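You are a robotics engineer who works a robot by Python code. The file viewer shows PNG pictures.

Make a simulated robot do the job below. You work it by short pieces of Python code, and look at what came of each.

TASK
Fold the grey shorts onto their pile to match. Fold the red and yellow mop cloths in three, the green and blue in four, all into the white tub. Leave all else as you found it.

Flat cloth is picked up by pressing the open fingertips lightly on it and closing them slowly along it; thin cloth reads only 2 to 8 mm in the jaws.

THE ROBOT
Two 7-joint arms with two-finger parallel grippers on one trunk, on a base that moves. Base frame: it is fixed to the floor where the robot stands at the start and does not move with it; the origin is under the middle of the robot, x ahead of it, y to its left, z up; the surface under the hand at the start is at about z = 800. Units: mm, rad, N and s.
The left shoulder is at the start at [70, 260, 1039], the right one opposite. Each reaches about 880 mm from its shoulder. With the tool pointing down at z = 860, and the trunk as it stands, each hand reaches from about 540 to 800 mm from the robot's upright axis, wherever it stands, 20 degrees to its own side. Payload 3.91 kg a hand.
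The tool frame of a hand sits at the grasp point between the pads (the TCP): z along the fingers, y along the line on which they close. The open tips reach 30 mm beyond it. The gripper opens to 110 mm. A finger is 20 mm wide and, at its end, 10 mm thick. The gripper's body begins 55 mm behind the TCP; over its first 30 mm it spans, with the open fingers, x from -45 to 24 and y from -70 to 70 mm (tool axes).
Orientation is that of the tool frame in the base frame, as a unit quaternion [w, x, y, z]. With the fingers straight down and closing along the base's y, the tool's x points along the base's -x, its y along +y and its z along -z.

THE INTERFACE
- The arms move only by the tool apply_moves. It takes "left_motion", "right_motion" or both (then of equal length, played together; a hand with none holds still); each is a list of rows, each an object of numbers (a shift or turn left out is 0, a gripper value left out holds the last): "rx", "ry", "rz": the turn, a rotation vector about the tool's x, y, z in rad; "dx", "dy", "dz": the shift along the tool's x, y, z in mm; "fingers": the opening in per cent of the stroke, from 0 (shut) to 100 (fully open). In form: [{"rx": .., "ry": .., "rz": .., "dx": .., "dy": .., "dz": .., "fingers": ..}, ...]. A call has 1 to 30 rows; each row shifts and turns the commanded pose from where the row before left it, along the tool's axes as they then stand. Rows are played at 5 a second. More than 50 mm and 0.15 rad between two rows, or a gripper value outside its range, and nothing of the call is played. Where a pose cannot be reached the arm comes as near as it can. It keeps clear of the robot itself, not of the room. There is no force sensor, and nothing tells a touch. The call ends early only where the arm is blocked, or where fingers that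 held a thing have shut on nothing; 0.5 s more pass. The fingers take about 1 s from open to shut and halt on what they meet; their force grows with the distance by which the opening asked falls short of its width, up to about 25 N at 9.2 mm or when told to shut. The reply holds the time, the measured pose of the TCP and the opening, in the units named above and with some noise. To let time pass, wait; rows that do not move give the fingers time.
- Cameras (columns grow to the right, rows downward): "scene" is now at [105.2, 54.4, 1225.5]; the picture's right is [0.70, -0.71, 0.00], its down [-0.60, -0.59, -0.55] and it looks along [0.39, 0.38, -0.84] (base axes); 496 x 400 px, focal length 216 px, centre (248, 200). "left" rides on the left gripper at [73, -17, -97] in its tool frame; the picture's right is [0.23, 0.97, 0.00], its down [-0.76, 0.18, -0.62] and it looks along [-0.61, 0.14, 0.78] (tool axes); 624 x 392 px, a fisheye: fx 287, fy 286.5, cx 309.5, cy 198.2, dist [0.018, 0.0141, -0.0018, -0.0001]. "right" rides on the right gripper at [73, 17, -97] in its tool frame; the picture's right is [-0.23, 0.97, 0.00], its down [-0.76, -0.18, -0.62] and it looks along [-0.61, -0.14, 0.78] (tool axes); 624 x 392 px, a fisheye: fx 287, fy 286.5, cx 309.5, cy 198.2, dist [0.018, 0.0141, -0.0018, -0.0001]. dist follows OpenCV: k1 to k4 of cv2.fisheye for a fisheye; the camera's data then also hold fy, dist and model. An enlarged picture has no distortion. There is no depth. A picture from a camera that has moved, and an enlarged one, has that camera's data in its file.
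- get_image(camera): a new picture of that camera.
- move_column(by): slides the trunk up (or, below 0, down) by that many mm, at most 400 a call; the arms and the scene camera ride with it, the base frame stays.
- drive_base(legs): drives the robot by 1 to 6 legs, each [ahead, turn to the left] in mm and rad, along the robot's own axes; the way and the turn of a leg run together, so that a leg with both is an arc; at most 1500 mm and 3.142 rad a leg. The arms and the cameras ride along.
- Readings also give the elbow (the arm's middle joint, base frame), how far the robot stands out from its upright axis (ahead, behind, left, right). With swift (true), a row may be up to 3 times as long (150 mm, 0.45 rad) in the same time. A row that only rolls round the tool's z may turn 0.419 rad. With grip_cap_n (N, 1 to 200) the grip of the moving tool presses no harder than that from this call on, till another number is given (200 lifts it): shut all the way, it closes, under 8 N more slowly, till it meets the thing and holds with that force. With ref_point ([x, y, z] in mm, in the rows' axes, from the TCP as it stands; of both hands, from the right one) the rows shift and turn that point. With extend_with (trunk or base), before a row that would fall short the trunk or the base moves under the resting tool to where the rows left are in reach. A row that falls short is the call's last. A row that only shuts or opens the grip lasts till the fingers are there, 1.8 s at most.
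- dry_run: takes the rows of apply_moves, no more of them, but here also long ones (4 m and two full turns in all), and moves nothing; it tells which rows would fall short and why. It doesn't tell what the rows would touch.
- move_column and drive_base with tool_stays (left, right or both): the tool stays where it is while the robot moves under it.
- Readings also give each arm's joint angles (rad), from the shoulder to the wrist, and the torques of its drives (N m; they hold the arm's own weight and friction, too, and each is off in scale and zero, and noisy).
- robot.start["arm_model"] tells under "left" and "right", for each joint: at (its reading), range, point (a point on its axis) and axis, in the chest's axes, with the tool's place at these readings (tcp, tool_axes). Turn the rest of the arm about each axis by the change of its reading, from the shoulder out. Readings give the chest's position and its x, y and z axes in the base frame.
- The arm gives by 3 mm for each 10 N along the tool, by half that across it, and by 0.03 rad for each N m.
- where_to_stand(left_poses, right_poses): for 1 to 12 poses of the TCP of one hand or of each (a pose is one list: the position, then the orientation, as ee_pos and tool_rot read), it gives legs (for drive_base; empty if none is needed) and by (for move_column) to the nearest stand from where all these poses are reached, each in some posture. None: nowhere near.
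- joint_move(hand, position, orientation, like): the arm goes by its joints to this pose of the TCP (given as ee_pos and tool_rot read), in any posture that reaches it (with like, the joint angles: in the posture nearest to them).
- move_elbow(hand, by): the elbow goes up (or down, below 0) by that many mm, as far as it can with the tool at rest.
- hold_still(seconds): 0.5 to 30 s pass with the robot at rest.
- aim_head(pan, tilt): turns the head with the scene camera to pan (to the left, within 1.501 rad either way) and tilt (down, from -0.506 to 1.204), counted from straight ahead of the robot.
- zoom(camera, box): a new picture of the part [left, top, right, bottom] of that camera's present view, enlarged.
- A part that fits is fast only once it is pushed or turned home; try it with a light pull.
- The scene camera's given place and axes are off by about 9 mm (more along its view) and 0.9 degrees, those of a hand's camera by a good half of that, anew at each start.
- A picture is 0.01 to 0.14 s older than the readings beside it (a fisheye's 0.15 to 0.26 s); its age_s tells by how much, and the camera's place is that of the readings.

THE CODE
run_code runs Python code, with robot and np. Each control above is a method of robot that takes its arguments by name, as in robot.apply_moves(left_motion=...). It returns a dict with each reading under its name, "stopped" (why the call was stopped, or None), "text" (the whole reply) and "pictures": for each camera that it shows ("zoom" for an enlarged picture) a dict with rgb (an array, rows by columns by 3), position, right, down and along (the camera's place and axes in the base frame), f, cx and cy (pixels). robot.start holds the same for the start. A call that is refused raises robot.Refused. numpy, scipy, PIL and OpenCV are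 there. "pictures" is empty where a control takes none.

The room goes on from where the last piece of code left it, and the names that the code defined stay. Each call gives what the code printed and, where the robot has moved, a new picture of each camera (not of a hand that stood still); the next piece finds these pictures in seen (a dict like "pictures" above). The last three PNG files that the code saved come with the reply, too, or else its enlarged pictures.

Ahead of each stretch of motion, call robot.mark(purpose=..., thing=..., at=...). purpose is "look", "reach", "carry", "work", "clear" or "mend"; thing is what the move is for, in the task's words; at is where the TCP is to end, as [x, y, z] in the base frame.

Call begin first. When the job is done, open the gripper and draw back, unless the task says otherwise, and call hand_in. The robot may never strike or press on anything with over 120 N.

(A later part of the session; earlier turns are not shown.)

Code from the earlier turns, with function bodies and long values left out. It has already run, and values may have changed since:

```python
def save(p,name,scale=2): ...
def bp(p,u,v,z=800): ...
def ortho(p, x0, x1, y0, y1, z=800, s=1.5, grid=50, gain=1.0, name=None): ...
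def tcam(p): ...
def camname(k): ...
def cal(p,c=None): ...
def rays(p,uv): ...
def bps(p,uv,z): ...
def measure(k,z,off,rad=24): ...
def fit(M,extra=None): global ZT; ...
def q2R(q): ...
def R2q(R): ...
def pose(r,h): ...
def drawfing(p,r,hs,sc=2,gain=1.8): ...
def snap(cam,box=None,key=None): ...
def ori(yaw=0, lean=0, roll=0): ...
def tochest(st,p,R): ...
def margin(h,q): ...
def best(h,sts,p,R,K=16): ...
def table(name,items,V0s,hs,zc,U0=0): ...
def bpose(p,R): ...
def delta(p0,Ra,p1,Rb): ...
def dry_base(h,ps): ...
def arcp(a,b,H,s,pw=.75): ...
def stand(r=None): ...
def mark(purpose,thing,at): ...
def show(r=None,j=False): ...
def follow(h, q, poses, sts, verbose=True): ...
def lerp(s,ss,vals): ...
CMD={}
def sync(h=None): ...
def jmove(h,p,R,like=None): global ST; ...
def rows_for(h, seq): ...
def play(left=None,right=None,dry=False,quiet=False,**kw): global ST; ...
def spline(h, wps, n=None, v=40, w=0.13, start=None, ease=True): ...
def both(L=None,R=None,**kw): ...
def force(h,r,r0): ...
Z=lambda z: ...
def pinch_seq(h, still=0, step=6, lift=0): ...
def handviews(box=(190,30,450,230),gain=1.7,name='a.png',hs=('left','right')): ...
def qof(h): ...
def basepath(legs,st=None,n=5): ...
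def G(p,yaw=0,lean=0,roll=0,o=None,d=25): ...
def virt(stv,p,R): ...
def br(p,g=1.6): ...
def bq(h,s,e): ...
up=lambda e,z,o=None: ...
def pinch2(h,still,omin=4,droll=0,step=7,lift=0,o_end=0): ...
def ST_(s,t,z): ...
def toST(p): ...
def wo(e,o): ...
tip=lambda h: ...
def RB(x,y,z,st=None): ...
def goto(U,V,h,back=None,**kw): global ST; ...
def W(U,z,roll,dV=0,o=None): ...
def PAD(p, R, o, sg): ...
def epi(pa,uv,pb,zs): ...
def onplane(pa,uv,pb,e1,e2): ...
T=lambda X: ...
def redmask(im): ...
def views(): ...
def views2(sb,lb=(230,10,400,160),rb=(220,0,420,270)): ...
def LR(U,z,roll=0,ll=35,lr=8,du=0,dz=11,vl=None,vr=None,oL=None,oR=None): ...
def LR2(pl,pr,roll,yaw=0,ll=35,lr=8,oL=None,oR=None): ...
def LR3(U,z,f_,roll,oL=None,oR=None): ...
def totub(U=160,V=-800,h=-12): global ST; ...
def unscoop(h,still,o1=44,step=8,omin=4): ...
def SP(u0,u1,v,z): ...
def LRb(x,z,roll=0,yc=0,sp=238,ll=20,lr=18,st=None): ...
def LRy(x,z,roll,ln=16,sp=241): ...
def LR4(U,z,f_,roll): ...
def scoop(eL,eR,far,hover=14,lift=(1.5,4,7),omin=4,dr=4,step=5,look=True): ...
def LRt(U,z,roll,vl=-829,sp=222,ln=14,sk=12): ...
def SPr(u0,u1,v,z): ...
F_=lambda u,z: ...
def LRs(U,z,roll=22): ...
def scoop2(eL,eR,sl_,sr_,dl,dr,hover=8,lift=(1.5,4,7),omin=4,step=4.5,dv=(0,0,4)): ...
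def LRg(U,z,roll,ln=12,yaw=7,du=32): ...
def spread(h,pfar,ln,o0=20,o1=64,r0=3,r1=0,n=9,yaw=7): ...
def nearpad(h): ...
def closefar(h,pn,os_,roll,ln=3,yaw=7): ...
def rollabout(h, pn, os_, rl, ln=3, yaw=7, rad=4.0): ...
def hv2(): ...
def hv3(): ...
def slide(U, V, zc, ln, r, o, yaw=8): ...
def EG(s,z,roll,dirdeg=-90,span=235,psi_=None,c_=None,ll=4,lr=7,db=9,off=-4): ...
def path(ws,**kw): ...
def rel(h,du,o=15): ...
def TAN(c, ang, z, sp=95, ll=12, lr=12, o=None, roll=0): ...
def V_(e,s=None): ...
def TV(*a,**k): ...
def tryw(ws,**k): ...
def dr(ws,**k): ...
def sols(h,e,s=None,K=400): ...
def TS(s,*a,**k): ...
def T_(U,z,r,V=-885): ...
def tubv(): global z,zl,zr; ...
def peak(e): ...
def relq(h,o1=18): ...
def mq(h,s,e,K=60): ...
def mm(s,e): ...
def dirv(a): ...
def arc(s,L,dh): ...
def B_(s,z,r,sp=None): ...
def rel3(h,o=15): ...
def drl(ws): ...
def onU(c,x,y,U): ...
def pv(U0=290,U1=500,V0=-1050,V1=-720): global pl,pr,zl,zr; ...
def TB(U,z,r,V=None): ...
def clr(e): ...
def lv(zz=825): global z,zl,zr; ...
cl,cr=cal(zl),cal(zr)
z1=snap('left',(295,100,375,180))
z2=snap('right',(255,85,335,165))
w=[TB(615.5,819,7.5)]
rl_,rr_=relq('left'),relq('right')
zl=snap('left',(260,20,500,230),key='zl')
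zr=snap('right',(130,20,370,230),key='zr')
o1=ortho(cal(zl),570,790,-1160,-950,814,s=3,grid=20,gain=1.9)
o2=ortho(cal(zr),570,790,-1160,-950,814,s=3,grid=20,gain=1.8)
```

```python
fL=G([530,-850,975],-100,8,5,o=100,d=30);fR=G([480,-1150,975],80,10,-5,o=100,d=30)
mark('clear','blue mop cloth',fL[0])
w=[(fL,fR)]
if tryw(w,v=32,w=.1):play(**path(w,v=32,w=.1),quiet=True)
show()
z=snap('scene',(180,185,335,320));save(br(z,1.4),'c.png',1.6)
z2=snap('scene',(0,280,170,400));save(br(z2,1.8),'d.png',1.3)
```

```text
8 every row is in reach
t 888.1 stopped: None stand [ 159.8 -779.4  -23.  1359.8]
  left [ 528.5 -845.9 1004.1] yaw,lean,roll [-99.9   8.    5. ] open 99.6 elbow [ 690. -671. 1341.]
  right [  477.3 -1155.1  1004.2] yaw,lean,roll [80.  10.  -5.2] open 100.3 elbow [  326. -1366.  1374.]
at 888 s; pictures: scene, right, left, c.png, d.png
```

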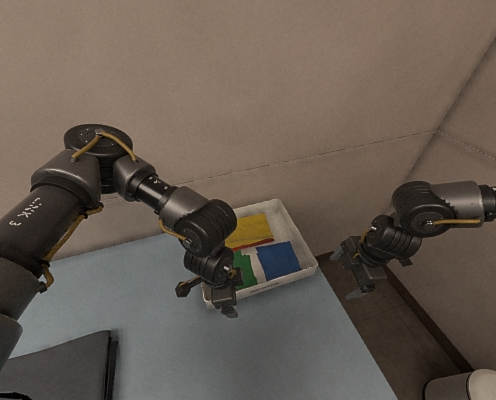

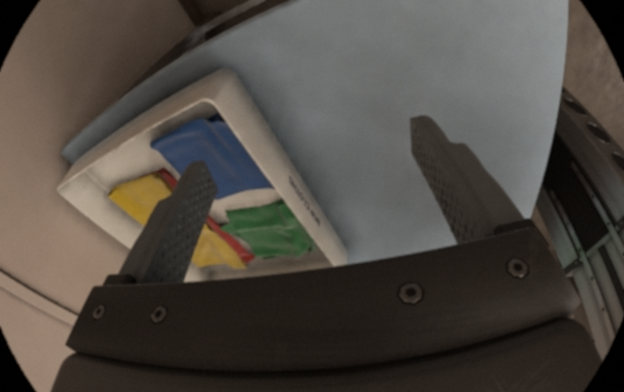

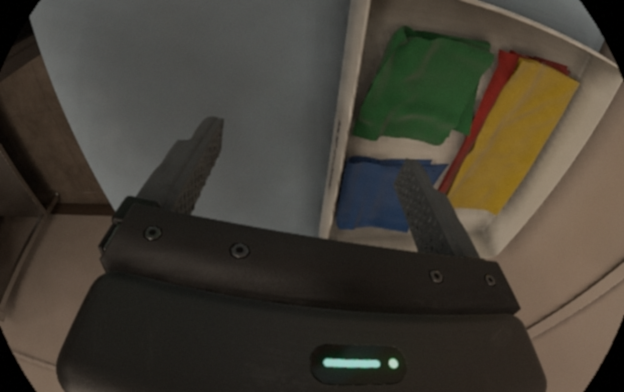

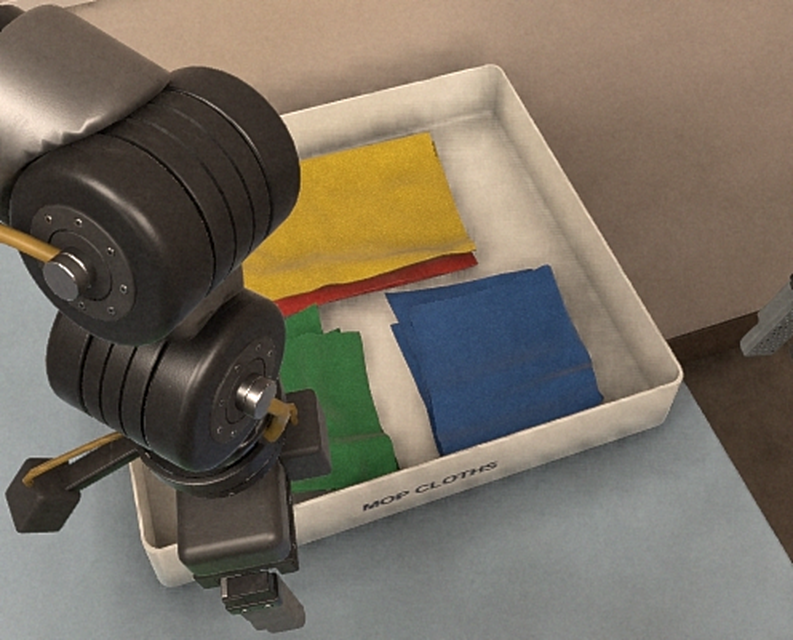

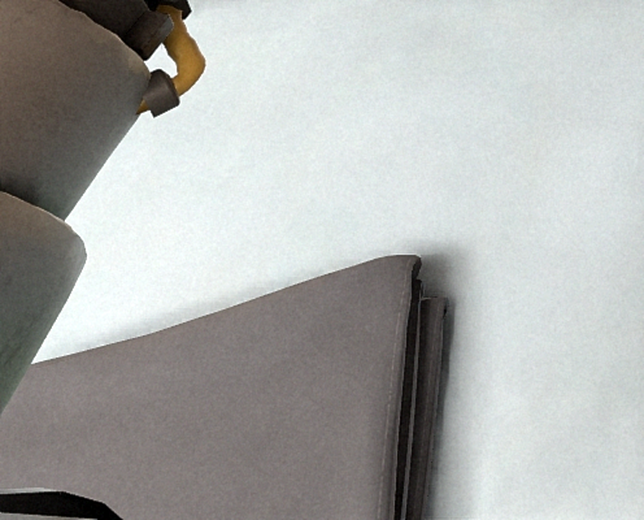

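```python
zt=snap('left',(320,0,624,280),key='zt');ortho(cal(zt),560,950,-1180,-750,814,s=2.2,grid=20,gain=1.8,name='o.png')
mark('look','grey shorts',CMD['left'][0])
ST=robot.aim_head(pan=1.25,tilt=0.85);sync()
z=snap('scene',(0,0,496,400));save(br(z,1.3),'c.png',1.6)
z2=snap('scene',(130,110,370,350));save(br(z2,1.6),'d.png',1.4)
```

```text
at 890 s; pictures: scene, o.png, c.png, d.png
```

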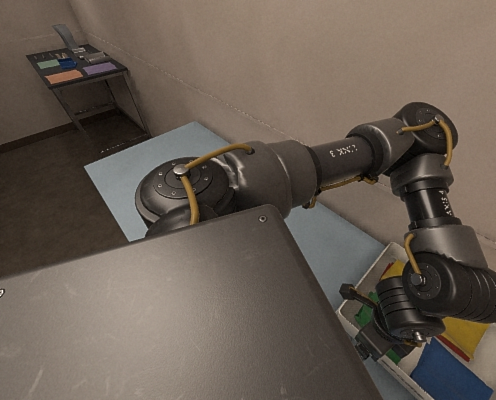

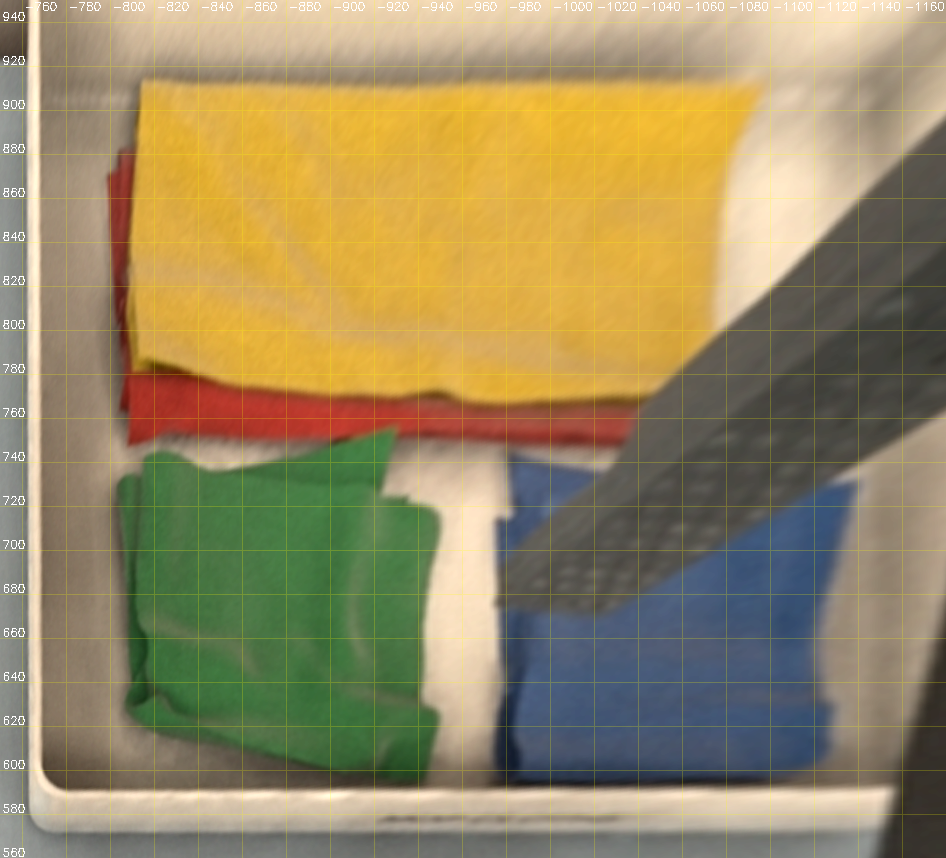

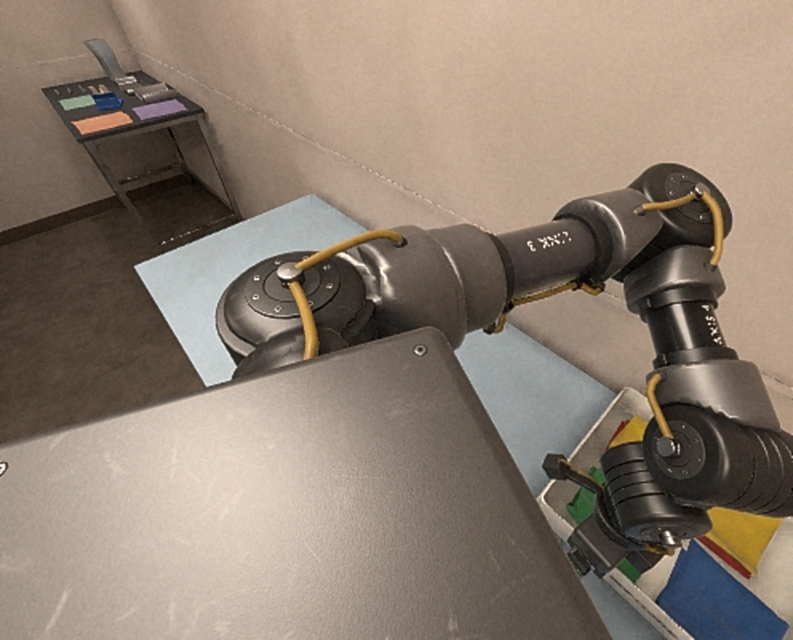

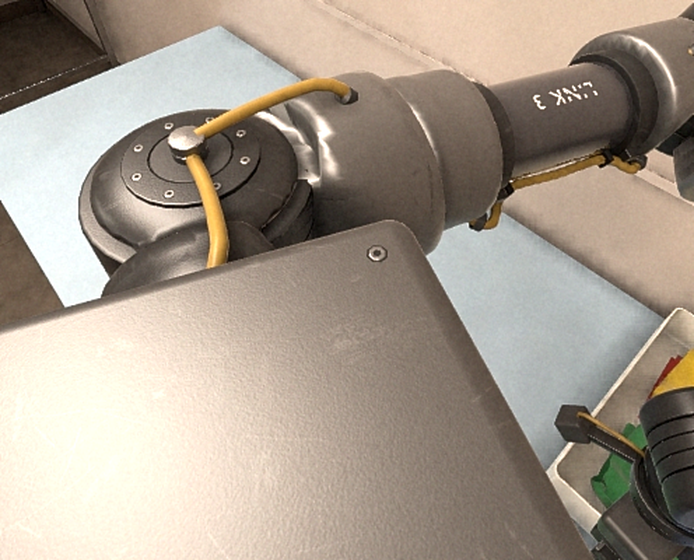

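Request:
hand_in()

```text
Handed in.
```

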